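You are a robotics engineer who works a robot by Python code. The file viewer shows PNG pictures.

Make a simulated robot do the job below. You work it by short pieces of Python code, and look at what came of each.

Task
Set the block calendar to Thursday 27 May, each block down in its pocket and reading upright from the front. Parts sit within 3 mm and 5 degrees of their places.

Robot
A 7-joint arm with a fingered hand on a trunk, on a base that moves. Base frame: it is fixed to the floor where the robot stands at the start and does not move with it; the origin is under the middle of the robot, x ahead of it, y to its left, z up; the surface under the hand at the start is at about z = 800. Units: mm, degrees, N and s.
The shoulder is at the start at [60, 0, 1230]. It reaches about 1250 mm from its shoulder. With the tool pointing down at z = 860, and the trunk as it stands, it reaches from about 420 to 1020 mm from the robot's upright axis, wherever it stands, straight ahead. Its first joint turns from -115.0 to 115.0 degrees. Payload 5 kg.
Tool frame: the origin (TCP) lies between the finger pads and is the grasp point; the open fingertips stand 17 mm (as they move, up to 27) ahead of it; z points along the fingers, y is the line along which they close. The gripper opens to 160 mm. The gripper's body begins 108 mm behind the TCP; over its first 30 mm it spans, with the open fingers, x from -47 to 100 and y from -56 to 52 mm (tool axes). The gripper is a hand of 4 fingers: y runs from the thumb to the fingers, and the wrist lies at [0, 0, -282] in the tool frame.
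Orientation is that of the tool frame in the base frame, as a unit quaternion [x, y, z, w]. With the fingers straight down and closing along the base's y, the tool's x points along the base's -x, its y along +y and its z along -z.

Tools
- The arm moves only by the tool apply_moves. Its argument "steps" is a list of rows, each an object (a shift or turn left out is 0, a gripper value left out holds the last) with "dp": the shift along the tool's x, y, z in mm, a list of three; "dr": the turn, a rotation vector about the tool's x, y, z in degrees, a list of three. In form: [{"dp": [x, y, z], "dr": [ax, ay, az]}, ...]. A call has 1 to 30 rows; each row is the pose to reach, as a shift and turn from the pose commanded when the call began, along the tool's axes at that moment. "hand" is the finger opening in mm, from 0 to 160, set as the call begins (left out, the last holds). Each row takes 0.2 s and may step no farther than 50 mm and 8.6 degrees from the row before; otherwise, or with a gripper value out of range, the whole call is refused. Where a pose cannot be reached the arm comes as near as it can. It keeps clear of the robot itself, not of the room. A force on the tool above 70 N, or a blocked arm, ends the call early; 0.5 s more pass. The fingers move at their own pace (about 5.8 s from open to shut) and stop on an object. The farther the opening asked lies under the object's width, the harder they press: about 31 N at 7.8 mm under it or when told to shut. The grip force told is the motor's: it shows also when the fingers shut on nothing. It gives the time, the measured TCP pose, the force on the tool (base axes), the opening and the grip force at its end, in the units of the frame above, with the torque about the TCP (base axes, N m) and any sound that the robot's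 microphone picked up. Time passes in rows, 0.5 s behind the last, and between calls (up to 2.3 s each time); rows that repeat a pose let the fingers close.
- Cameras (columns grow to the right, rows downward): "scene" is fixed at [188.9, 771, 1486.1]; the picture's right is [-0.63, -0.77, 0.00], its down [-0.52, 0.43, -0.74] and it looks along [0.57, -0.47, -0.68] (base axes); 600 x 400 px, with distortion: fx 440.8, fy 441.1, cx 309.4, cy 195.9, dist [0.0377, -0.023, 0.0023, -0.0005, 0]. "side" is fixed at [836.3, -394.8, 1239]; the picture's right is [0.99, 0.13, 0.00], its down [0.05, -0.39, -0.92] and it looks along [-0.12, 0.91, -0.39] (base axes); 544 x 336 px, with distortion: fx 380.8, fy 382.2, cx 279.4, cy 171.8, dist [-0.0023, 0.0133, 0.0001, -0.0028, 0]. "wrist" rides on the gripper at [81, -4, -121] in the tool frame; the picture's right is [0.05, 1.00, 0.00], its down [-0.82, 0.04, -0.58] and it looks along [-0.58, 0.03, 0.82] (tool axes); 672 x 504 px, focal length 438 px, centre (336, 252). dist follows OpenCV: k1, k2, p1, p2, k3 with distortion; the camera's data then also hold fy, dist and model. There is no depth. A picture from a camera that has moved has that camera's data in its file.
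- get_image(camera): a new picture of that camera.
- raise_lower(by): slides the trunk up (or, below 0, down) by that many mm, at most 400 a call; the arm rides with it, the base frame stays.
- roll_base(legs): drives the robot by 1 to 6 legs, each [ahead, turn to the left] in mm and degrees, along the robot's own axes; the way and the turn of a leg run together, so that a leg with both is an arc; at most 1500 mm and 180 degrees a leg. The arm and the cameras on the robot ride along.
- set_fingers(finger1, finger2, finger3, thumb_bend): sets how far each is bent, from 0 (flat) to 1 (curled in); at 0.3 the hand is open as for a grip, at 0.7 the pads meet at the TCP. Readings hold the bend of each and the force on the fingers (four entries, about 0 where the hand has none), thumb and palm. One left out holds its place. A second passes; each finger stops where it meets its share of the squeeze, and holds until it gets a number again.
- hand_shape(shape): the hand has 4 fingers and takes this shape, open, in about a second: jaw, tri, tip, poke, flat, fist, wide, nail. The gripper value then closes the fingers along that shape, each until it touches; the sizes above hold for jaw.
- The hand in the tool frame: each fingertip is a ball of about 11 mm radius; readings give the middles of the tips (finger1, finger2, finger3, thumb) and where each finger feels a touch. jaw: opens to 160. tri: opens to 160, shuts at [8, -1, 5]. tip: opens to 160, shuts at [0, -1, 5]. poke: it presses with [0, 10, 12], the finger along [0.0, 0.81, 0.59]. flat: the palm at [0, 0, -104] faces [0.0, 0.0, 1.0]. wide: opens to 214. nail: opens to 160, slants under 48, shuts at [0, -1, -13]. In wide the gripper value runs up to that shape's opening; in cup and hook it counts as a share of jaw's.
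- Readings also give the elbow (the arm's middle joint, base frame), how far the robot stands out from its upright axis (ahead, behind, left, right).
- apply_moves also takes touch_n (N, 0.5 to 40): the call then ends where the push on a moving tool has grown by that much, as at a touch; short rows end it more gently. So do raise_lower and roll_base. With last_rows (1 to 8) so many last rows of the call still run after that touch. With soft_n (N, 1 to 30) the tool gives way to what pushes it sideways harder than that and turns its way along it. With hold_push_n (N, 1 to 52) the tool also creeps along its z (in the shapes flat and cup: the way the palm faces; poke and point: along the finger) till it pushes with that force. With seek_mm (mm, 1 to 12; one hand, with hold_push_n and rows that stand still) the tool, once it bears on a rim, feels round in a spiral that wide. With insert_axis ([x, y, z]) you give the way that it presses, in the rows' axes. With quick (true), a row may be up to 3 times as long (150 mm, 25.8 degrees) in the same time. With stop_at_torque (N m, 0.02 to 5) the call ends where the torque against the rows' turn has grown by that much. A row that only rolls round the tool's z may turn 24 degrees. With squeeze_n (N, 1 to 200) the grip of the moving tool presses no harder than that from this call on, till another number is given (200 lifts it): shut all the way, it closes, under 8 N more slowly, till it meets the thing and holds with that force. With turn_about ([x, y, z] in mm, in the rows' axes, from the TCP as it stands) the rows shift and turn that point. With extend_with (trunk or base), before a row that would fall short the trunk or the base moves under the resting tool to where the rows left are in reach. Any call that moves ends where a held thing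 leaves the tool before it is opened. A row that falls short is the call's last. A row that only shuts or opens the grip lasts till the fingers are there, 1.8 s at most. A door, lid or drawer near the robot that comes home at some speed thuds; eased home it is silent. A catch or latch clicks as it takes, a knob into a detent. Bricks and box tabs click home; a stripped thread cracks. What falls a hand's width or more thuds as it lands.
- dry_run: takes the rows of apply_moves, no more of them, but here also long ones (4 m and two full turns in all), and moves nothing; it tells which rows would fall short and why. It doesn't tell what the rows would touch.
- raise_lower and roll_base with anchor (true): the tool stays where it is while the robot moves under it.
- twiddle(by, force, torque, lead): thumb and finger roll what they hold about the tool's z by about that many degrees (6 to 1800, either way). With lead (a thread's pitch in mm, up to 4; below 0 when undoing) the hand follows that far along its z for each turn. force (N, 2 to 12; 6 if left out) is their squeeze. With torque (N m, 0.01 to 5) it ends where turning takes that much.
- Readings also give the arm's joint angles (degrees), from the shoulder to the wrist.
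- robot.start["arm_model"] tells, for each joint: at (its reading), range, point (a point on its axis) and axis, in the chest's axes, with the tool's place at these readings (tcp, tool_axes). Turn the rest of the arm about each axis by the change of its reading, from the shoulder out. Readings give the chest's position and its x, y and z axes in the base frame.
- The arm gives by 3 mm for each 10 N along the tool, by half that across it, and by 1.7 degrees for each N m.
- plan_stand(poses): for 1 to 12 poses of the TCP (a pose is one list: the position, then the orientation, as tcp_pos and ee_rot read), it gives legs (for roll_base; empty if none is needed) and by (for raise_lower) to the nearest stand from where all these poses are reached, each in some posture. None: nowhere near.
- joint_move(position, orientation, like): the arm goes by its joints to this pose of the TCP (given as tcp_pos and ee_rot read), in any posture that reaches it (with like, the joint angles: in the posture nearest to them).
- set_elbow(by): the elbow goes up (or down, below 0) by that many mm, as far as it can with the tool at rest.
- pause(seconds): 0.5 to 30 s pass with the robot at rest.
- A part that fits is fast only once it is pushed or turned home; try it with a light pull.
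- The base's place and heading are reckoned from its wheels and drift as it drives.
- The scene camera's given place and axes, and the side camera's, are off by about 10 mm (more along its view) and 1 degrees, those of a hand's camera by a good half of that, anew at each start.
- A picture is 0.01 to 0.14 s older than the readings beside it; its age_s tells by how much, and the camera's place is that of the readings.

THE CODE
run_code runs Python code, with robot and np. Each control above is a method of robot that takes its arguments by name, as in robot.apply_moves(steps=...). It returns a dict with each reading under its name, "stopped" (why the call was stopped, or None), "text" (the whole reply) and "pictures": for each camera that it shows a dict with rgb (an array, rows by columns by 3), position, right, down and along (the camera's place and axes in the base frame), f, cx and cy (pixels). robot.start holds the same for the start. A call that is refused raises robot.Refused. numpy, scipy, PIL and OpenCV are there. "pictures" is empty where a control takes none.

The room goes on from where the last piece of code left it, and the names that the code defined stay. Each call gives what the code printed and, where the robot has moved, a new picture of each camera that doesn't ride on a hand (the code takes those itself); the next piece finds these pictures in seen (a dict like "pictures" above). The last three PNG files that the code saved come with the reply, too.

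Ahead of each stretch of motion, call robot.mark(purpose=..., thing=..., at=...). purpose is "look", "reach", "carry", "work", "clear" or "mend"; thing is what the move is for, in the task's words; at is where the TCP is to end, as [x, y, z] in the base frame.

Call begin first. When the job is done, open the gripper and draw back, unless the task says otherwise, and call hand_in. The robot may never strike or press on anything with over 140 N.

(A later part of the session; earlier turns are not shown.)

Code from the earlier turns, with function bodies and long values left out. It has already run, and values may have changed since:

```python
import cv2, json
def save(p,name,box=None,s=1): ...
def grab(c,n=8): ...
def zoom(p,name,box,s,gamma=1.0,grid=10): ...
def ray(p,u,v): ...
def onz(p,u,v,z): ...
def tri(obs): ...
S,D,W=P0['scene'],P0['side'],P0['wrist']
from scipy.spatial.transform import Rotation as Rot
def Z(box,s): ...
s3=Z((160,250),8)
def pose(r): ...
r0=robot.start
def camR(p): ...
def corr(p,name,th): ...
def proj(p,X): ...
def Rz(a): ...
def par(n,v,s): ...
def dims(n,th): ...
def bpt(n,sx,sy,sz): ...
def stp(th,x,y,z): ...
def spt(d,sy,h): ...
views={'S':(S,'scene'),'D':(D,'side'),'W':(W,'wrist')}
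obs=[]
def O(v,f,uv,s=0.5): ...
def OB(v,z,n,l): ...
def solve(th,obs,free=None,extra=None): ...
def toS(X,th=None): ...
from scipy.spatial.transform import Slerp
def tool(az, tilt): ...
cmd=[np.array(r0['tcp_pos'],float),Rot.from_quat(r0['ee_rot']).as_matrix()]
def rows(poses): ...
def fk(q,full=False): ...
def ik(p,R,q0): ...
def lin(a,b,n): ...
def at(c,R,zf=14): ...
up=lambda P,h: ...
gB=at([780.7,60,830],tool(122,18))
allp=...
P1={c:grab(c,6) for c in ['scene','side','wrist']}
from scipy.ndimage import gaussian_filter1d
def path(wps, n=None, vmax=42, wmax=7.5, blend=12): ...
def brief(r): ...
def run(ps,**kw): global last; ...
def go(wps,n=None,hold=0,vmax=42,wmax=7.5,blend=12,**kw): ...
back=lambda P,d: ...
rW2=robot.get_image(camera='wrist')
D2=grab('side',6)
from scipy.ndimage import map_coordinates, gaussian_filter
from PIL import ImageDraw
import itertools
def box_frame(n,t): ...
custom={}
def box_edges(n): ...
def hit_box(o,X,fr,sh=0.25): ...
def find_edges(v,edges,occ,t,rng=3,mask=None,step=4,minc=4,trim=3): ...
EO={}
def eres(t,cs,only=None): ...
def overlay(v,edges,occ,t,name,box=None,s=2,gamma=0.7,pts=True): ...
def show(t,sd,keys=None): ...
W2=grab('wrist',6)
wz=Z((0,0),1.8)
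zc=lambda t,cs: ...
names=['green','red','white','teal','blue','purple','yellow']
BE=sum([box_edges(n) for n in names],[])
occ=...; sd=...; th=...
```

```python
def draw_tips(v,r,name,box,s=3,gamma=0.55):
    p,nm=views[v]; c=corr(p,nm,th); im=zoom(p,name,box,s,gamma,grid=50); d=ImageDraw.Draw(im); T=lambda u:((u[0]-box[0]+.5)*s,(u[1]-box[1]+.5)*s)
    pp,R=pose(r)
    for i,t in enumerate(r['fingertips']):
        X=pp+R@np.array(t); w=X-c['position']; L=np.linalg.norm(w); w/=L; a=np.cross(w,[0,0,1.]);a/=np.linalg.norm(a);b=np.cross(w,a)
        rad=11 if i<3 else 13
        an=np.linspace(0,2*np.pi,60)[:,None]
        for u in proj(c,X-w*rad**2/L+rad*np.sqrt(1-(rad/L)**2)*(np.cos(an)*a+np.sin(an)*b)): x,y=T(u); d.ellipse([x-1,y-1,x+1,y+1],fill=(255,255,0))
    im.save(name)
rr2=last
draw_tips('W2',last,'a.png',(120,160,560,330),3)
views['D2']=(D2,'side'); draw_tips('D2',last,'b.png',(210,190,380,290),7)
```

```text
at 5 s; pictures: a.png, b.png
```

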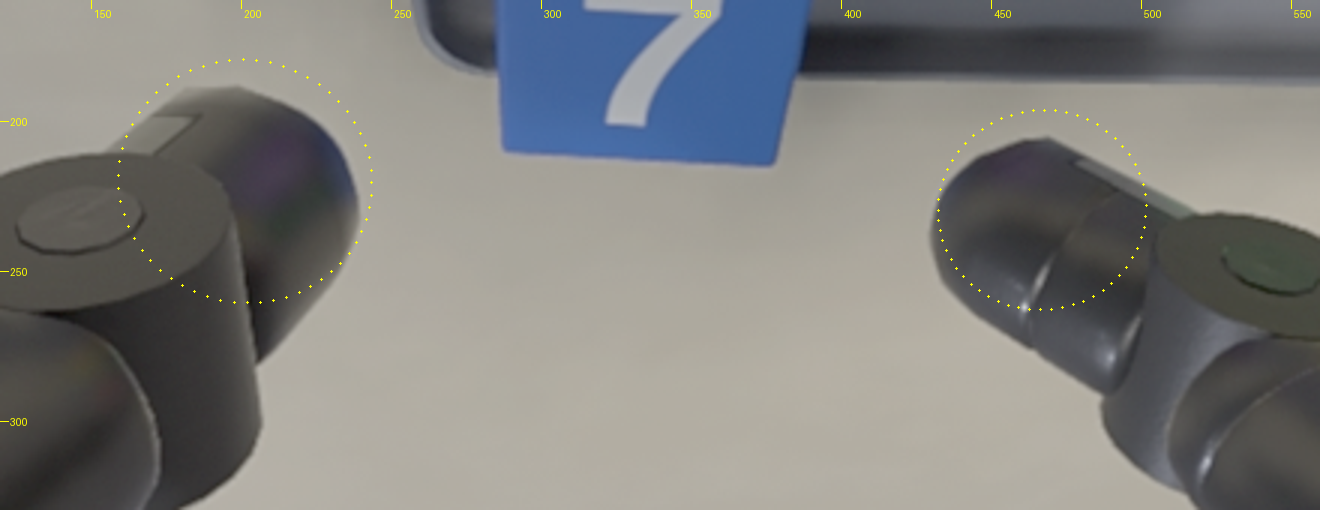

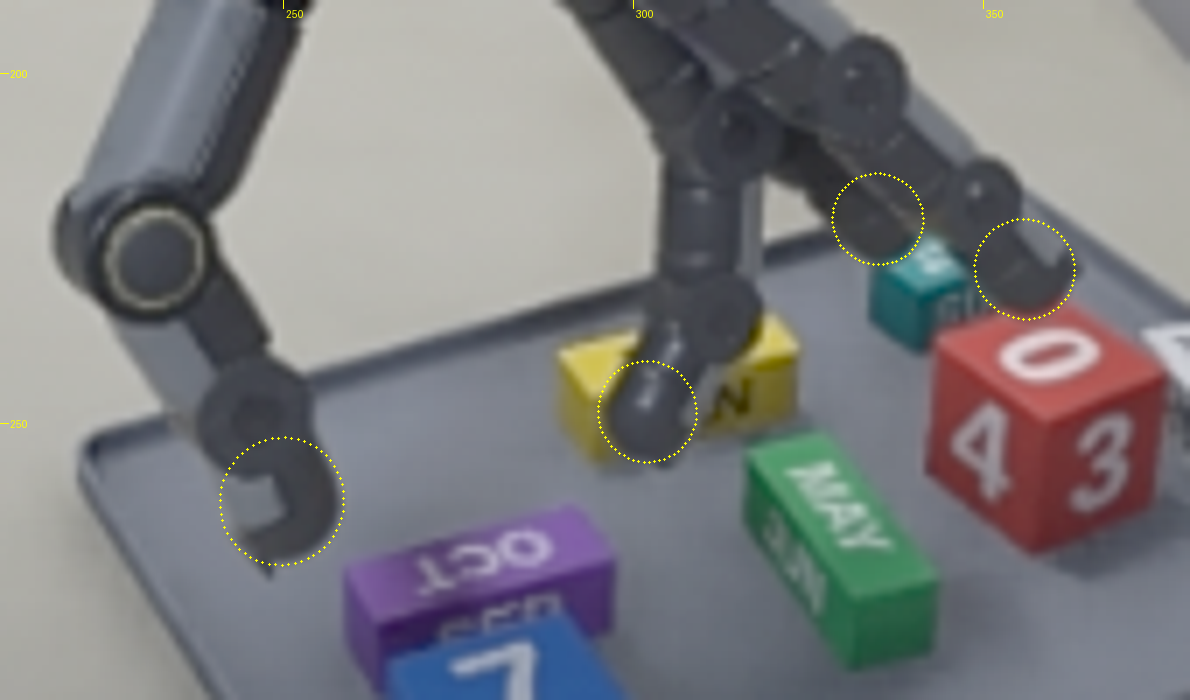

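```python
def at(c,R,zf=5,yf=-0.8): return (np.array(c,float)-R@np.array([0,yf,zf]),R)
def azv(a): return np.array([np.cos(np.radians(a)),np.sin(np.radians(a)),0])
az=th['blue_a']+90
gB=at(np.array([th['blue_x'],th['blue_y'],th['zt']+27.5])+2.5*azv(az),tool(az,14))
robot.mark(purpose="reach",thing="blue digit block (7)",at=gB[0].round().tolist())
r=go([gB],vmax=20)
W3=grab('wrist',4); views['W3']=(W3,'wrist'); rr3=last
r=run([gB]*4,hand=30,squeeze_n=14)
W4=grab('wrist',4); views['W4']=(W4,'wrist'); rr4=last
overlay('W3',BE,occ,th,'a.png',None,1.7)
overlay('W4',BE,occ,th,'b.png',None,1.7)
```

```text
{'stopped': None, 'time_s': 6.3, 'tcp_pos': [779.6, 59.7, 838.9], 'ee_rot': [0.484, 0.867, -0.061, 0.107], 'wrist_force': [0.4, -0.4, -0.4], 'moment': [-0.04, 0.01, -0.01], 'grip_width': 63.7, 'finger_force': 0.0, 'finger forces': [0.1, 0.0, 0.0, 0.0, 0.0, 0.0], 'fingertips': [[30.8, 123.3, -15.2], [0.2, 41.7, 5.9], [-30.2, 124.1, -14.9], [-0.1, -44.8, 4.4]], 'joint angles': [-13.7, 53.8, -5.2, 96.5, -21.0, 26.4, -2.2], 'chest position': [-0.3, -0.4, 1229.2]}
   joints allow a turn about the tool's z of [240.0, -200.0]
err [ 0.17 -1.58 -0.2 ] [-0.19  0.03 -0.03]
{'stopped': None, 'time_s': 8.2, 'tcp_pos': [779.9, 62.2, 840.6], 'ee_rot': [0.484, 0.867, -0.055, 0.11], 'wrist_force': [0.2, 0.3, 3.3], 'moment': [0.33, -0.31, -0.03], 'grip_width': 40.7, 'finger_force': 13.5, 'finger forces': [3.8, 12.5, 0.1, 0.0, 12.5, 0.0], 'fingertips': [[29.7, 108.9, -3.0], [0.7, 30.3, 5.9], [-30.0, 98.2, 3.4], [1.1, -32.7, 4.4]], 'joint angles': [-13.5, 53.5, -5.0, 96.9, -20.9, 25.6, -2.2], 'chest position': [-0.2, -0.3, 1229.3]}
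   mean force [0.2, 0.14, 0.72]
   touch [[32.3, 108.5, 5.8], [-0.2, 22.0, 5.3], None, [0.3, -22.3, 4.5]]
   joints allow a turn about the tool's z of [240.0, -200.0]
err [0.47 0.92 1.5 ] [ 0.24 -0.6   0.06]
at 8 s; pictures: scene, side, a.png, b.png
```

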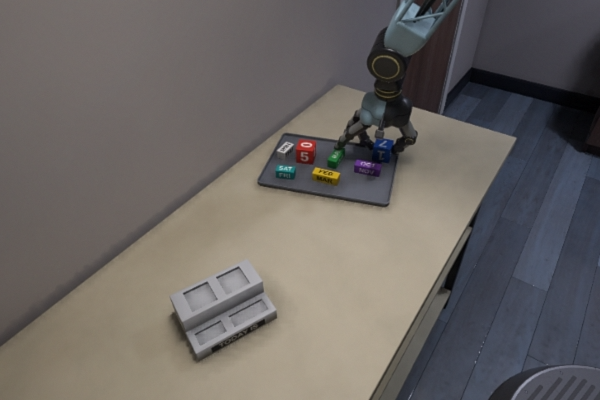

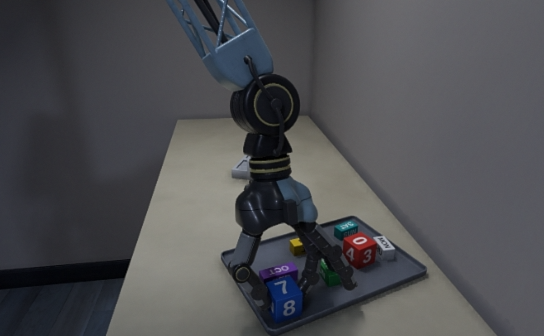

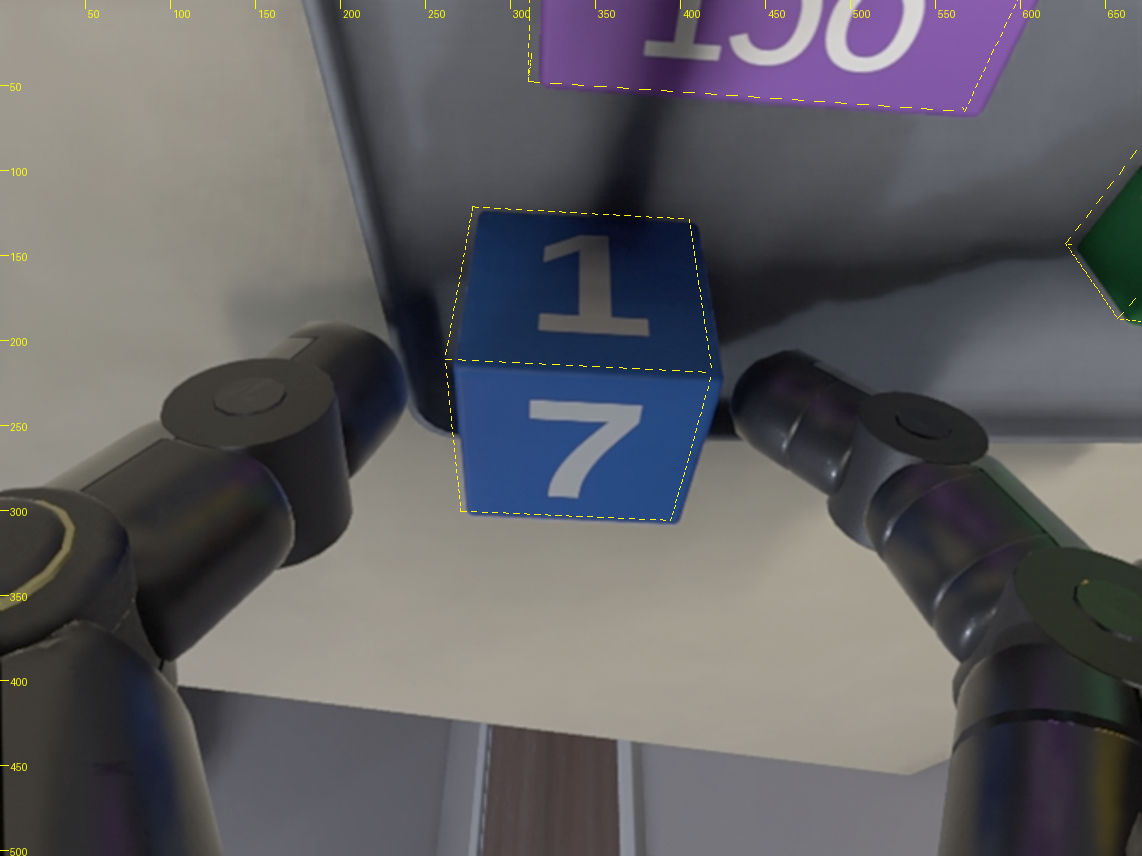

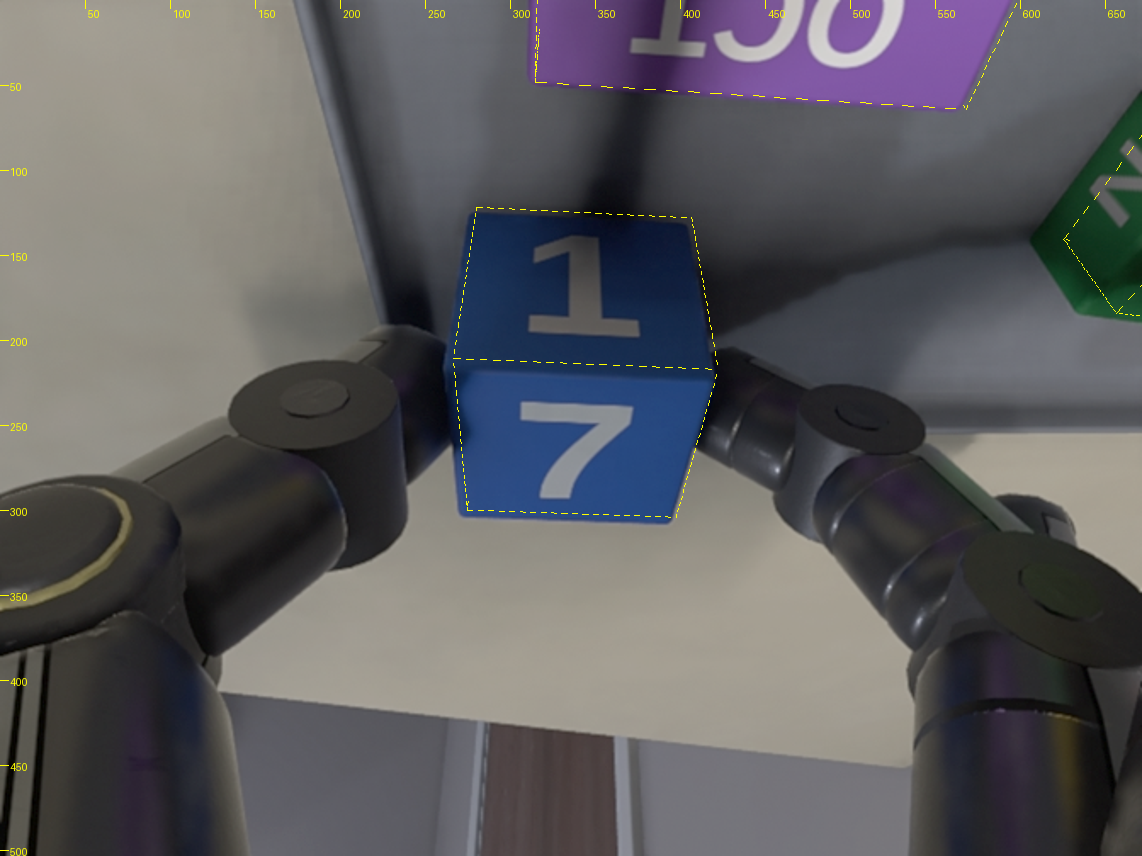

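```python
A=th['st_a']
pB=at(stp(th,75.6-6,-30.7,th['h2']-4+21.5+2.5),tool(A,-76))
def arc(c0,a0,t0,c1,a1,t1,h,n=6):
    out=[]
    for s in np.linspace(0,1,n+1)[1:]:
        out.append((np.array(c0)*(1-s)+np.array(c1)*s+[0,0,4*h*s*(1-s)],tool(a0+(a1-a0)*s,t0+(t1-t0)*s)))
    return out
wps=[up(gB,70)]+arc(gB[0]+[0,0,70],az,14,pB[0]+[0,0,45],A,-76,45)
ps=path(wps); print(len(ps)); print(robot.dry_run(steps=rows(ps))['text'])
robot.mark(purpose="carry",thing="blue digit block (7)",at=pB[0].round().tolist())
r=run(ps)
W5=grab('wrist',6); views['W5']=(W5,'wrist'); rr5=last; S5=grab('scene',8); D5=grab('side',8)
zoom(W5,'a.png',(0,0,672,504),2,0.8,50)
```

```text
25
every row is in reach
fingertips at the last pose, as now bent (base frame): [[637.0, 470.0, 957.0], [646.0, 548.0, 926.0], [628.0, 481.0, 898.0], [651.0, 610.0, 927.0]]
{'stopped': None, 'time_s': 13.7, 'tcp_pos': [643.0, 578.4, 929.0], 'ee_rot': [0.787, -0.045, 0.615, 0.038], 'wrist_force': [0.4, 1.3, 0.3], 'moment': [0.01, 0.01, -0.02], 'grip_width': 40.7, 'finger_force': 13.4, 'finger forces': [0.1, 12.6, 0.0, 0.0, 12.6, 0.0], 'fingertips': [[29.5, 95.3, 4.6], [0.7, 30.3, 5.9], [-30.2, 94.6, 5.2], [1.1, -32.7, 4.4]], 'joint angles': [-32.0, 76.7, 44.1, 92.9, 47.0, -99.5, 51.2], 'chest position': [-0.0, -0.2, 1229.2]}
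   touch [None, [-0.2, 22.1, 4.5], None, [-0.2, -21.1, 4.2]]
   joints allow a turn about the tool's z of [150.0, -240.0]
err [-1.04  0.13  1.29] [-0.26  0.   -0.29]
at 14 s; pictures: scene, side, a.png
```

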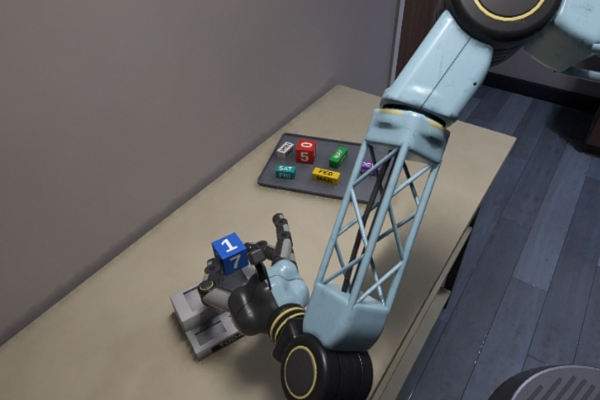

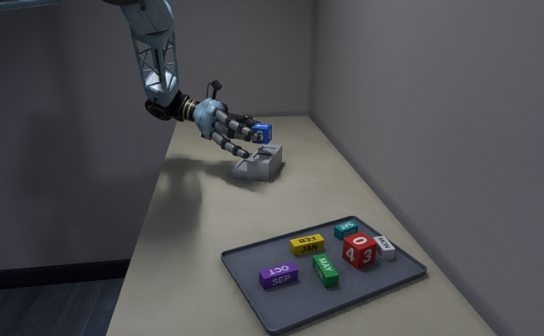

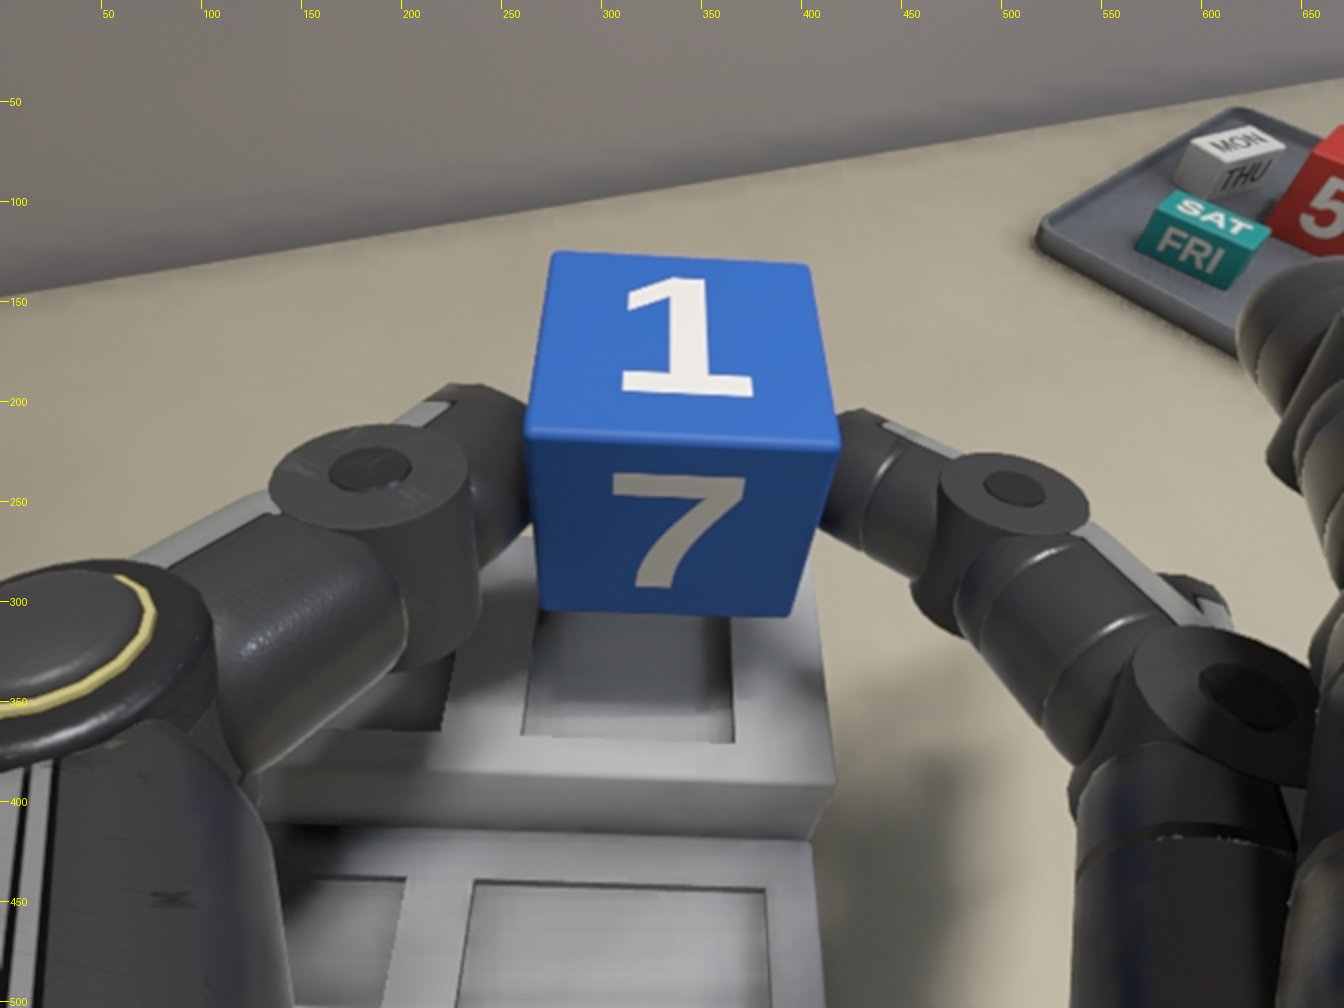

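```python
_corr0=corr
def corr(p,name,t):
    q=_corr0(p,name,t); v=p.get('id')
    if v and v+'_nx' in t:
        Rn=Rot.from_rotvec(np.radians([t[v+'_q'+a] for a in 'xyz'])).as_matrix()
        q['position']=p['tcp']+Rn@(q['position']-p['tcp'])+[t[v+'_n'+a] for a in 'xyz']
        q['right'],q['down'],q['along']=(Rn@camR(q)).T
    return q
def addw(v,p,r):
    p['id']=v;p['tcp']=np.array(r['tcp_pos'],float);p['R']=pose(r)[1];p['cmd']=tuple(cmd);p['r']=r;views[v]=(p,'wrist')
    for a in 'xyz': par(v+'_n'+a,0,0.7); par(v+'_q'+a,0,0.18)
vk=lambda v:[v+'_'+k+a for k in 'nq' for a in 'xyz']
for v,p_,r_ in [('W',W,r0),('W2',W2,rr2),('W3',W3,rr3),('W5',W5,rr5)]: addw(v,p_,r_)
for n,v in dict(pcx=75.6,pcy=30.7,pcs=45.6,pbx=21.6,pbw=25.6,pdy=39.7,pdl=48,pmy=-30.5,pml=65.6,pdep=4,pdep2=4).items(): par(n,v,5)
def pk(n,t):
    return dict(L=(t['pcx'],t['pcy'],t['pcs'],t['pcs'],t['h2'],t['pdep']),R=(t['pcx'],-t['pcy'],t['pcs'],t['pcs'],t['h2'],t['pdep']),day=(t['pbx'],t['pdy'],t['pbw'],t['pdl'],t['h1'],t['pdep2']),month=(t['pbx'],t['pmy'],t['pbw'],t['pml'],t['h1'],t['pdep2']))[n]
def ppt(n,sx,sy,low=0):
    def f(t):
        x,y,a,b,h,dp=pk(n,t); return stp(t,x+sx*a/2,y+sy*b/2,h-low*dp)
    return f
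def E2(f,g): return lambda t:np.array([f(t),g(t)])
cs4=[(1,1),(1,-1),(-1,-1),(-1,1)]
PE={n:[E2(ppt(n,*cs4[i]),ppt(n,*cs4[(i+1)%4])) for i in range(4)] for n in ['L','R','day','month']}
prof_=[(0,0),(0,'h1'),('st_d1','h1'),('st_d1','h2'),('st_d2','h2'),('st_d2',0)]
SE=[E2(spt(d,1,h),spt(d,-1,h)) for d,h in prof_[1:5]]+[E2(spt(prof_[i][0],s,prof_[i][1]),spt(prof_[i+1][0],s,prof_[i+1][1])) for i in range(5) for s in(1,-1)]
STE=SE+sum(PE.values(),[])
def st_occ(t): return [(stp(t,t['st_d1']/2,0,t['h1']/2),Rz(t['st_a']),np.array([t['st_d1'],t['st_W'],t['h1']])),(stp(t,(t['st_d1']+t['st_d2'])/2,0,t['h2']/2),Rz(t['st_a']),np.array([t['st_d2']-t['st_d1'],t['st_W'],t['h2']]))]
for n,pts in [('L',[(182,347),(380,250),(463,397),(260,497)]),('R',[(447,217),(632,128),(722,267),(535,360)]),('day',[(275,675),(487,558),(535,650),(322,767)]),('month',[(547,530),(812,390),(868,472),(598,617)])]:
    for c_,q_ in zip(cs4,pts): O('S',ppt(n,*c_),s3(*q_))
z2=Z((0,0),2)
for f,q_ in [(ppt('R',-1,1),(521,735)),(ppt('R',-1,-1),(735,743)),(ppt('L',-1,-1),(441,731)),(ppt('month',1,1),(475,879)),(ppt('month',1,-1),(766,888)),(ppt('day',1,-1),(407,877)),(spt('st_d1',-1,'h2'),(836,786)),(spt('st_d1',-1,'h1'),(811,841))]: O('W5',f,z2(*q_))
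# held block: pose given in the stand frame for each view
def held(name,kind,c,rv=(0,0,0)):
    for a,x,y in zip('xyz',c,rv): par(name+'_'+a,float(x),20); par(name+'_r'+a,float(y),10)
    def fr(t):
        d=dims(kind,t)[[1,0,2]]
        return stp(t,*[t[name+'_'+a] for a in 'xyz']),Rz(t['st_a'])@Rot.from_rotvec(np.radians([t[name+'_r'+a] for a in 'xyz'])).as_matrix(),d
    custom[name]=fr
hk=lambda n:[n+'_'+k+a for k in('','r') for a in 'xyz']
def hpt(name,s):
    def f(t):
        c,R,d=box_frame(name,t); return c+R@(np.array(s)*d/2)
    return f
held('b5','blue',(75,-30,119))
for s_,q_ in [((1,1,1),(552,250)),((1,-1,1),(809,263)),((-1,-1,1),(842,445)),((-1,1,1),(523,431)),((-1,1,-1),(538,610)),((-1,-1,-1),(790,618))]: O('W5',hpt('b5',s_),z2(*q_),1.)
z17=Z((0,0),1.7)
OB('W3',z17,'blue',[((-1,1,1),(452,363)),((1,1,1),(723,377)),((1,-1,1),(680,524)),((-1,-1,1),(466,515)),((-1,1,0),(479,211)),((1,1,0),(697,223))])
import time;t0=time.time()
th,sd,res=solve(th,obs,extra=lambda t,cs:np.r_[zc(t,cs),eres(t,cs)]); print(time.time()-t0)
def polymask(polys,s=2):
    m=np.zeros((504,672),np.uint8)
    for p_ in polys: cv2.fillPoly(m,[np.round(np.array(p_)/s).astype(np.int32)],1)
    return cv2.dilate(m,np.ones((9,9),np.uint8))
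m5=polymask([[(0,560),(260,490),(310,430),(450,380),(525,395),(530,530),(480,570),(475,650),(400,680),(250,780),(275,840),(297,1008),(0,1008)],[(835,410),(870,405),(1080,480),(1344,600),(1344,1008),(1070,1008),(1070,760),(1020,710),(960,640),(910,600),(820,530)],[(1235,320),(1280,260),(1344,255),(1344,600),(1265,460)]])
for it in range(2):
    occ=[box_frame(n,th) for n in names]
    o5=st_occ(th)+[box_frame('b5',th)]
    EO['W5']=find_edges('W5',STE+box_edges('b5'),o5,th,2.5,m5,step=8,minc=3)+find_edges('W5',box_edges('white')+box_edges('teal'),occ,th,3,m5)
    EO['W3']=find_edges('W3',box_edges('blue')+box_edges('purple'),occ,th,3,None,step=12)
    EO['Sst']=find_edges('S',SE,st_occ(th),th,1.5,step=6); EO['Dst']=find_edges('D',SE,st_occ(th),th,1.5,step=5)
    th,sd,res=solve(th,obs,extra=lambda t,cs:np.r_[zc(t,cs),eres(t,cs)])
show(th,sd); print(time.time()-t0)
overlay('W5',STE+box_edges('b5')+BE,o5+occ,th,'a.png',None,2)
```

```text
19.739920616149902
scene_tx=-3.69(2.77), scene_rx=0.26(0.15), scene_ty=-8.59(2.51), scene_ry=-0.50(0.16), scene_tz=-11.60(2.95), scene_rz=0.50(0.14), side_tx=0.63(2.13), side_rx=-0.40(0.11), side_ty=0.46(1.64), side_ry=-0.18(0.16), side_tz=-3.06(3.26), side_rz=-0.50(0.12), wrist_tx=0.28(0.99), wrist_rx=-0.26(0.15), wrist_ty=-0.21(0.87), wrist_ry=0.35(0.15), wrist_tz=4.37(1.27), wrist_rz=-0.27(0.18), green_x=851.51(1.15), green_y=164.19(1.21), green_a=117.40(0.24), red_x=905.21(1.34), red_y=212.75(1.19), red_a=39.56(0.40), white_x=953.34(1.55), white_y=242.62(1.24), white_a=111.77(0.50), teal_x=883.14(1.34), teal_y=295.51(0.99), teal_a=40.75(0.44), blue_x=782.58(1.00), blue_y=60.63(1.42), blue_a=31.87(0.21), purple_x=764.83(0.94), purple_y=131.01(1.17), purple_a=31.52(0.20), yellow_x=806.58(1.06), yellow_y=230.88(0.98), yellow_a=29.19(0.45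), zt=804.95(1.44), cube=43.33(0.18), bw=23.04(0.10), Lm=63.07(0.28), Ld=45.62(0.26), st_x=582.55(1.27), st_y=621.36(1.27), st_a=-6.77(0.19), z0=804.14(1.81), st_W=149.07(0.74), st_d1=46.11(0.42), st_d2=106.97(0.65), h1=24.37(1.06), h2=56.29(1.06), W_nx=3.17(1.41), W_qx=-0.03(0.14), W_ny=0.17(0.68), W_qy=0.37(0.22), W_nz=1.14(1.20), W_qz=-0.02(0.12), W2_nx=-0.26(0.68), W2_qx=-0.13(0.16), W2_ny=0.85(0.64), W2_qy=0.08(0.15), W2_nz=-0.25(0.70), W2_qz=0.08(0.13), W3_nx=-1.32(0.71), W3_qx=-0.20(0.17), W3_ny=-0.34(0.64), W3_qy=-0.21(0.18), W3_nz=-1.95(0.80), W3_qz=0.14(0.14), W5_nx=-0.12(0.68), W5_qx=0.12(0.18), W5_ny=-0.55(0.96), W5_qy=-0.06(0.15), W5_nz=-0.20(0.67), W5_qz=-0.11(0.16), pcx=77.24(0.51), pcy=30.96(0.17), pcs=45.34(0.26), pbx=22.76(0.43), pbw=25.13(0.57), pdy=40.29(0.36), pdl=47.55(0.64), pmy=-30.84(0.18), pml=65.55(0.37), pdep=4.00(5.00), pdep2=4.00(5.00), b5_x=78.40(0.59), b5_rx=0.01(0.28), b5_y=-36.20(0.29), b5_ry=-1.07(0.15), b5_z=122.37(1.25), b5_rz=0.63(0.24)
49.113993883132935
at 14 s; pictures: a.png
```

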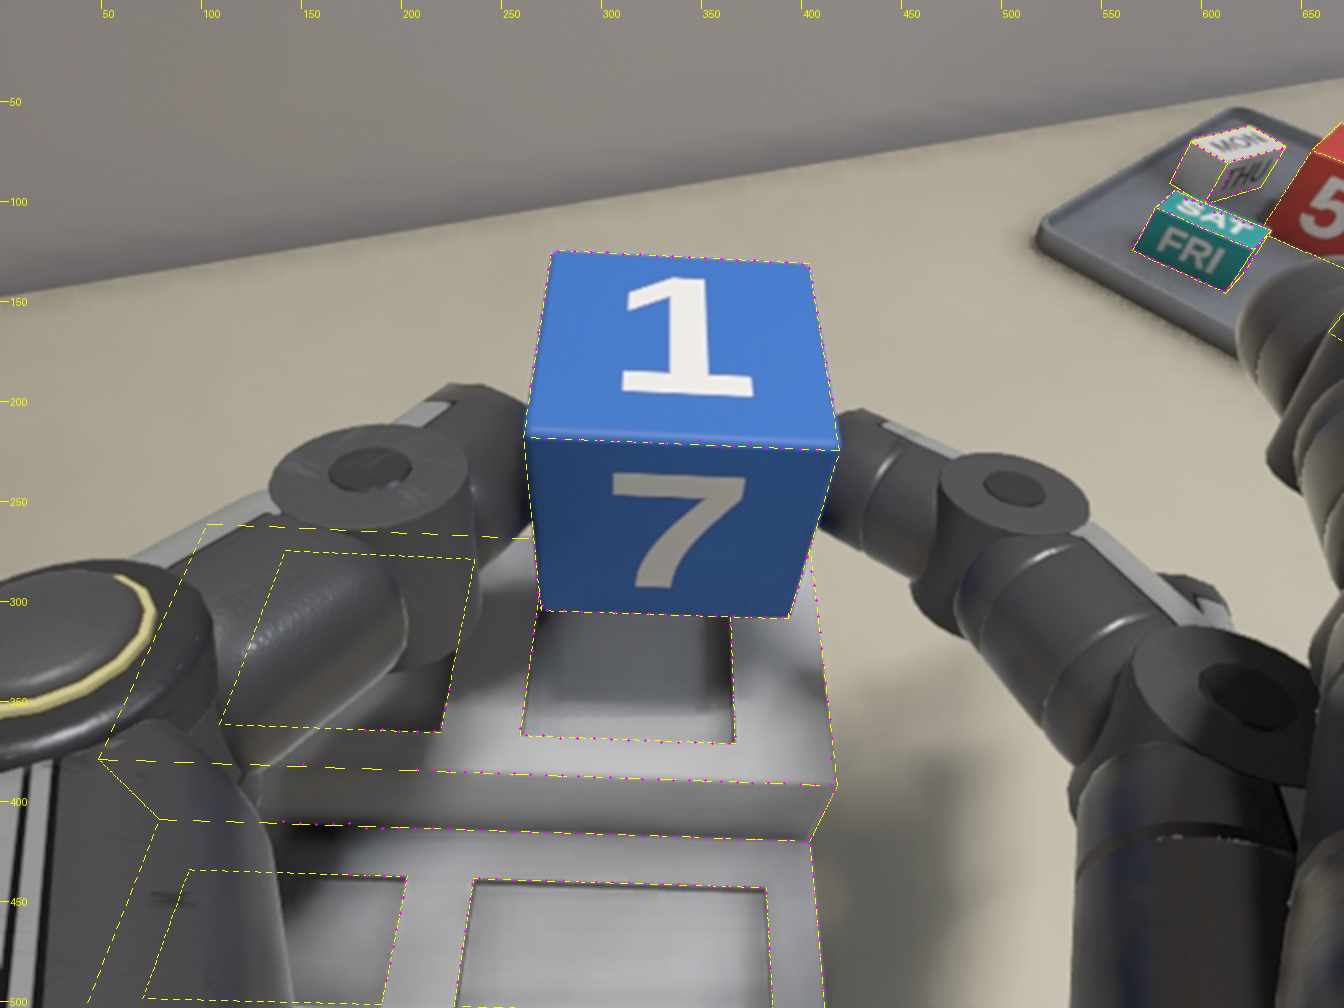

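```python
def target_pose(name,c_st,rv=(0,0,0),base=None):
    # commanded pose that brings the held block `name` to c_st in the stand frame
    c,Rb,_=box_frame(name,th); Rt=Rz(th['st_a'])@Rot.from_rotvec(np.radians(rv)).as_matrix(); dR=Rt@Rb.T
    p,R=base or cmd
    return (stp(th,*c_st)+dR@(p-c),dR@R)
def mid(a,b,w=.5): return (a[0]*(1-w)+b[0]*w,Slerp([0,1],Rot.from_matrix([a[1],b[1]]))(w).as_matrix())
T=target_pose('b5',(th['pcx'],-th['pcy'],th['h2']+th['cube']/2+5),base=mid(cmd,pose(rr5)))
r=go([T],vmax=14,hold=1)
W6=grab('wrist',6); addw('W6',W6,last)
def prop(name,kind,v,old,vold):
    # first guess of the held block in view v from its place in the hand in view vold
    c,Rb,_=box_frame(old,th); a=corr(views[vold][0],'wrist',th); b=corr(views[v][0],'wrist',th)
    M=camR(b)@camR(a).T; held(name,kind,toS(b['position']+M@(c-a['position'])),np.degrees(Rot.from_matrix(Rz(th['st_a']).T@M@Rb).as_rotvec()))
def local_fit(v,name,mask,others=(),rngs=(7,4,2.5),show_=True,box=None,s=2,edges=None):
    global th
    ed=STE if edges is None else edges
    for rg in rngs:
        oc=st_occ(th)+[box_frame(n,th) for n in (name,)+tuple(others)]
        EO[v]=find_edges(v,ed+box_edges(name),oc,th,rg,mask,step=8,minc=3)
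        th,sd,res=solve(th,[o for o in obs if o[0]==v],vk(v)+hk(name),extra=lambda t,cs:eres(t,cs,[v]))
    show(th,sd); print('rms px',np.sqrt(np.mean(res**2))*.6,np.median(abs(res))*.6)
    overlay(v,STE+sum([box_edges(n) for n in (name,)+tuple(others)],[]),oc,th,'a.png',box,s)
prop('b6','blue','W6','b5','W5'); local_fit('W6','b6',m5)
```

```text
{'stopped': None, 'time_s': 15.2, 'tcp_pos': [642.0, 585.2, 889.4], 'ee_rot': [0.792, -0.049, 0.607, 0.04], 'wrist_force': [0.9, 0.0, -0.1], 'moment': [0.01, 0.02, 0.02], 'grip_width': 40.7, 'finger_force': 14.4, 'finger forces': [0.0, 12.6, 0.1, 0.0, 12.7, 0.0], 'fingertips': [[29.5, 95.3, 4.6], [0.7, 30.3, 5.9], [-30.2, 94.6, 5.2], [1.1, -32.7, 4.4]], 'joint angles': [-33.3, 80.1, 43.3, 89.6, 46.6, -98.4, 51.9], 'chest position': [-0.1, 0.0, 1229.2]}
   touch [None, [0.2, 22.2, 4.8], None, [0.2, -22.4, 4.5]]
   joints allow a turn about the tool's z of [150.0, -240.0]
err [-1.05  1.39  0.22] [-0.08  0.   -0.02]
W6_nx=1.99(0.13), W6_ny=-0.03(0.18), W6_nz=0.57(0.16), W6_qx=0.40(0.17), W6_qy=-0.29(0.11), W6_qz=0.25(0.07), b6_x=76.11(0.18), b6_y=-30.80(0.17), b6_z=83.49(0.21), b6_rx=0.46(0.32), b6_ry=-0.06(0.15), b6_rz=0.50(0.30)
rms px 0.6562086060964215 0.312179373261167
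at 15 s; pictures: scene, side, a.png
```

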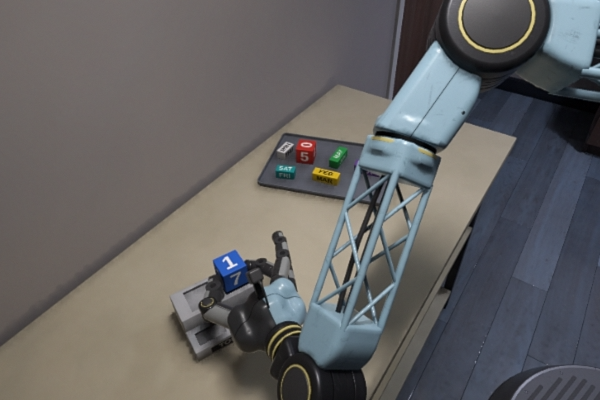

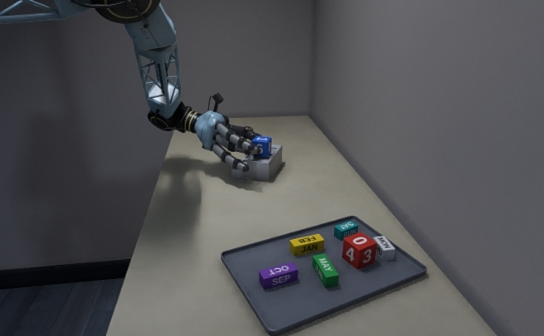

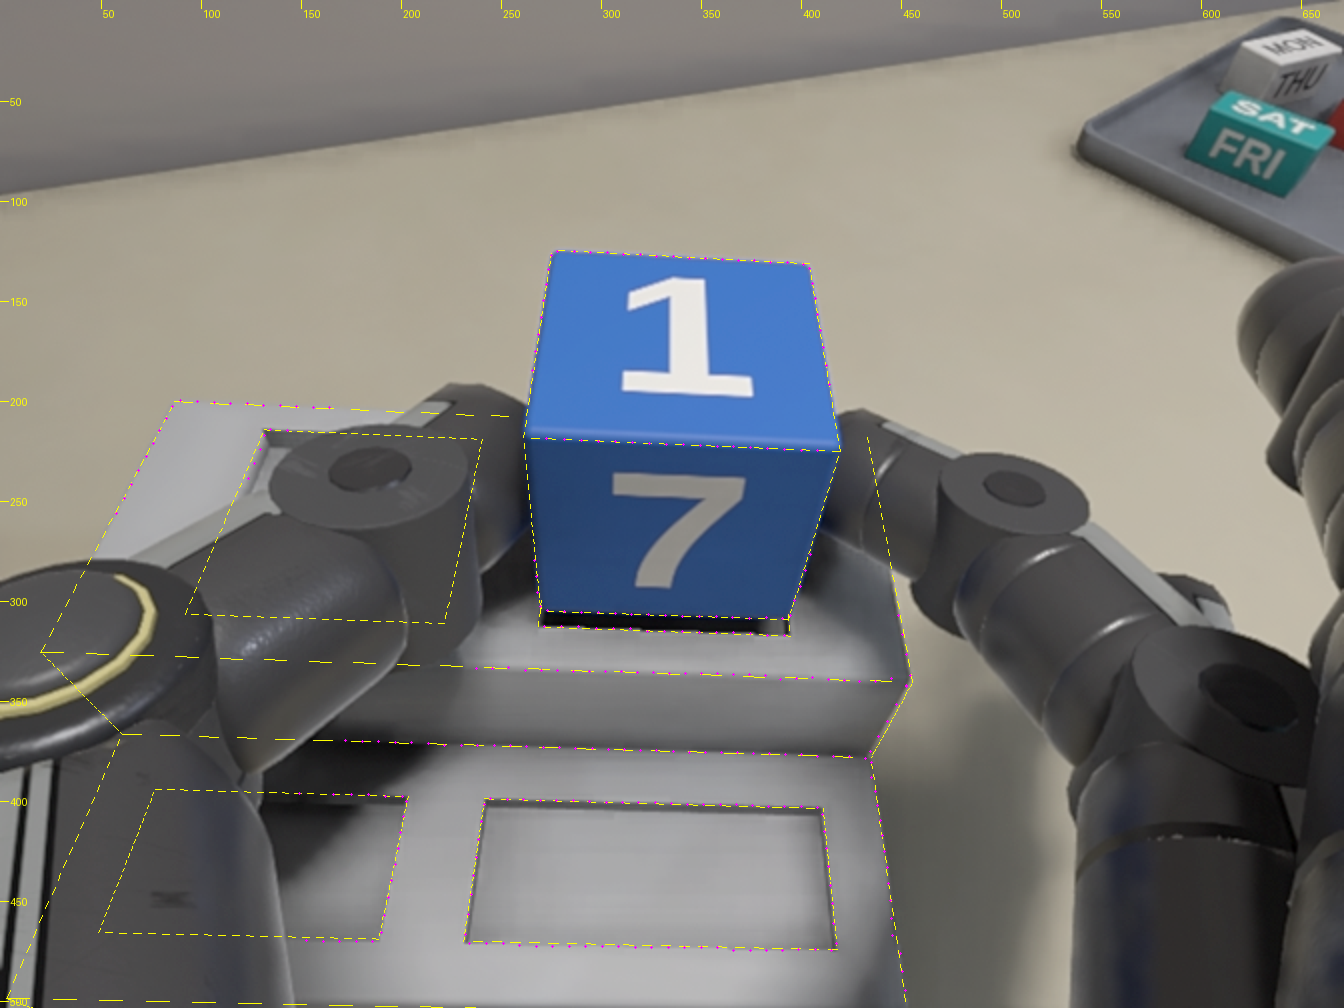

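```python
O('W6',ppt('month',1,1,1),z2(489,807),1); O('W6',ppt('month',1,-1,1),z2(818,816),1); O('W6',ppt('L',1,1,1),z2(269,444),1)
th,sd,res=solve(th,obs,extra=lambda t,cs:np.r_[zc(t,cs),eres(t,cs)])
show(th,sd)
overlay('W6',STE+box_edges('b6'),st_occ(th)+[box_frame('b6',th)],th,'a.png',(220,260,470,490),5)
```

```text
scene_tx=-3.14(2.66), scene_rx=0.26(0.14), scene_ty=-8.21(2.45), scene_ry=-0.52(0.16), scene_tz=-11.54(2.83), scene_rz=0.51(0.13), side_tx=0.44(2.02), side_rx=-0.40(0.11), side_ty=0.76(1.61), side_ry=-0.17(0.15), side_tz=-3.44(3.32), side_rz=-0.47(0.11), wrist_tx=0.11(0.98), wrist_rx=-0.17(0.14), wrist_ty=-0.49(0.87), wrist_ry=0.33(0.13), wrist_tz=4.57(1.29), wrist_rz=-0.23(0.16), green_x=851.38(1.14), green_y=164.05(1.19), green_a=117.36(0.22), red_x=905.13(1.32), red_y=212.59(1.14), red_a=39.54(0.39), white_x=953.31(1.52), white_y=242.45(1.16), white_a=111.73(0.49), teal_x=883.08(1.31), teal_y=295.39(0.91), teal_a=40.71(0.43), blue_x=782.36(0.98), blue_y=60.50(1.45), blue_a=31.84(0.19), purple_x=764.65(0.93), purple_y=130.91(1.19), purple_a=31.49(0.19), yellow_x=806.46(1.05), yellow_y=230.78(0.95), yellow_a=29.15(0.44), zt=804.41(1.41), cube=43.35(0.18), bw=23.05(0.10), Lm=63.09(0.28), Ld=45.64(0.26), st_x=582.26(1.20), st_y=621.32(1.12), st_a=-6.77(0.16), z0=803.74(1.79), st_W=148.88(0.69), st_d1=46.09(0.40), st_d2=107.42(0.59), h1=24.50(1.07), h2=56.30(1.06), W_nx=3.27(1.43), W_qx=-0.02(0.13), W_ny=0.29(0.71), W_qy=0.27(0.20), W_nz=1.20(1.24), W_qz=-0.00(0.12), W2_nx=-0.20(0.65), W2_qx=-0.20(0.17), W2_ny=0.74(0.67), W2_qy=0.05(0.14), W2_nz=-0.20(0.68), W2_qz=0.09(0.13), W3_nx=-1.27(0.69), W3_qx=-0.28(0.18), W3_ny=-0.47(0.66), W3_qy=-0.24(0.18), W3_nz=-1.92(0.78), W3_qz=0.14(0.14), W5_nx=-0.96(0.89), W5_qx=0.12(0.17), W5_ny=-0.72(0.63), W5_qy=0.01(0.14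), W5_nz=-0.79(0.76), W5_qz=-0.10(0.13), pcx=77.27(0.48), pcy=30.86(0.16), pcs=45.23(0.24), pbx=22.48(0.37), pbw=25.69(0.13), pdy=40.35(0.35), pdl=47.46(0.63), pmy=-30.71(0.16), pml=65.50(0.33), pdep=3.90(0.63), pdep2=4.51(0.72), b5_x=78.42(0.58), b5_rx=0.04(0.27), b5_y=-36.16(0.26), b5_ry=-1.10(0.14), b5_z=122.33(1.23), b5_rz=0.63(0.24), W6_nx=0.78(0.90), W6_qx=0.02(0.15), W6_ny=0.15(0.61), W6_qy=-0.26(0.18), W6_nz=0.61(0.73), W6_qz=0.01(0.12), b6_x=75.72(0.59), b6_rx=0.12(0.32), b6_y=-30.53(0.24), b6_ry=-0.17(0.18), b6_z=84.11(1.14), b6_rz=0.25(0.30)
at 15 s; pictures: a.png
```

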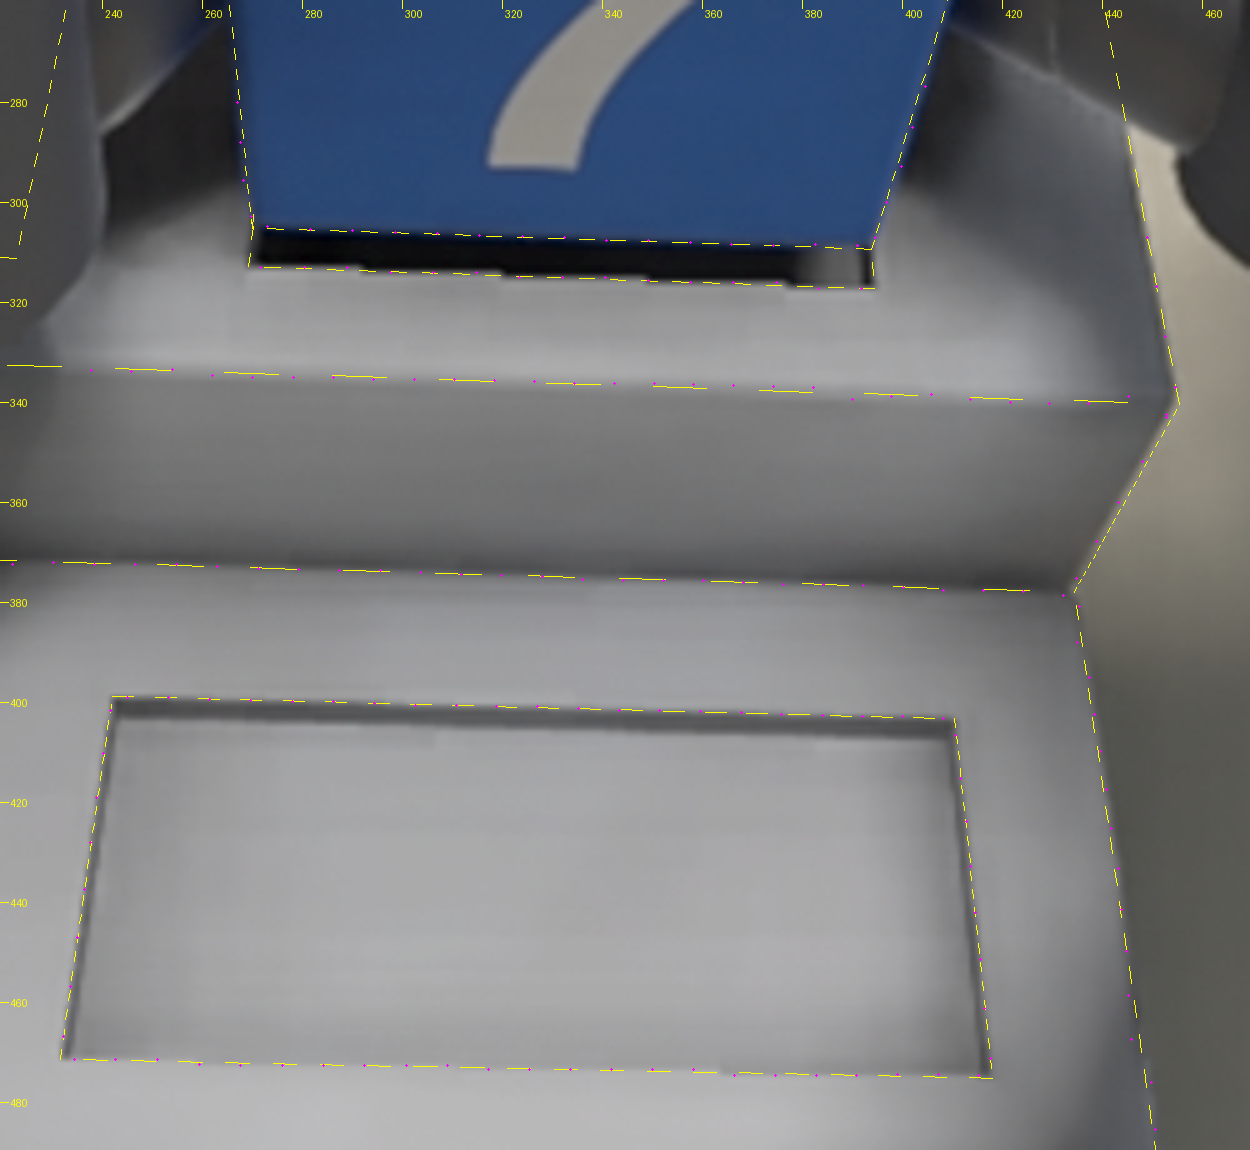

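```python
def shift(P,d): return (P[0]+Rz(th['st_a'])@np.array(d,float),P[1])
B=tuple(cmd)
r=run([shift(B,(1.8,-0.4,-z)) for z in (2,4,6,8,9.5,11,12.5)],touch_n=3)
W7=grab('wrist',6); addw('W7',W7,last)
prop('b7','blue','W7','b6','W6'); local_fit('W7','b7',m5,box=(200,100,480,400),s=4)
```

```text
{'stopped': None, 'time_s': 16.9, 'tcp_pos': [643.8, 583.6, 877.5], 'ee_rot': [0.792, -0.049, 0.607, 0.039], 'wrist_force': [-0.5, 0.4, 1.4], 'moment': [0.02, -0.04, -0.01], 'grip_width': 40.7, 'finger_force': 14.1, 'finger forces': [0.0, 12.9, 0.0, 0.0, 12.7, 0.0], 'fingertips': [[29.5, 95.3, 4.6], [0.7, 30.3, 5.9], [-30.2, 94.6, 5.2], [-0.8, -31.8, 3.1]], 'joint angles': [-33.5, 81.1, 42.8, 88.7, 46.1, -98.1, 52.3], 'chest position': [-0.2, -0.2, 1229.2]}
   touch [None, [0.4, 21.5, 5.4], None, [-0.4, -22.4, 4.4]]
   joints allow a turn about the tool's z of [150.0, -240.0]
err [-0.99  0.4   0.82] [ 0.01 -0.    0.05]
W7_nx=0.10(0.07), W7_ny=0.62(0.09), W7_nz=-0.54(0.10), W7_qx=0.01(0.09), W7_qy=0.01(0.08), W7_qz=-0.01(0.05), b7_x=77.06(0.25), b7_y=-30.97(0.11), b7_z=72.65(0.20), b7_rx=0.25(0.31), b7_ry=-0.86(0.17), b7_rz=0.31(0.29)
rms px 0.5493963684272709 0.14794447173290137
at 17 s; pictures: scene, side, a.png
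```

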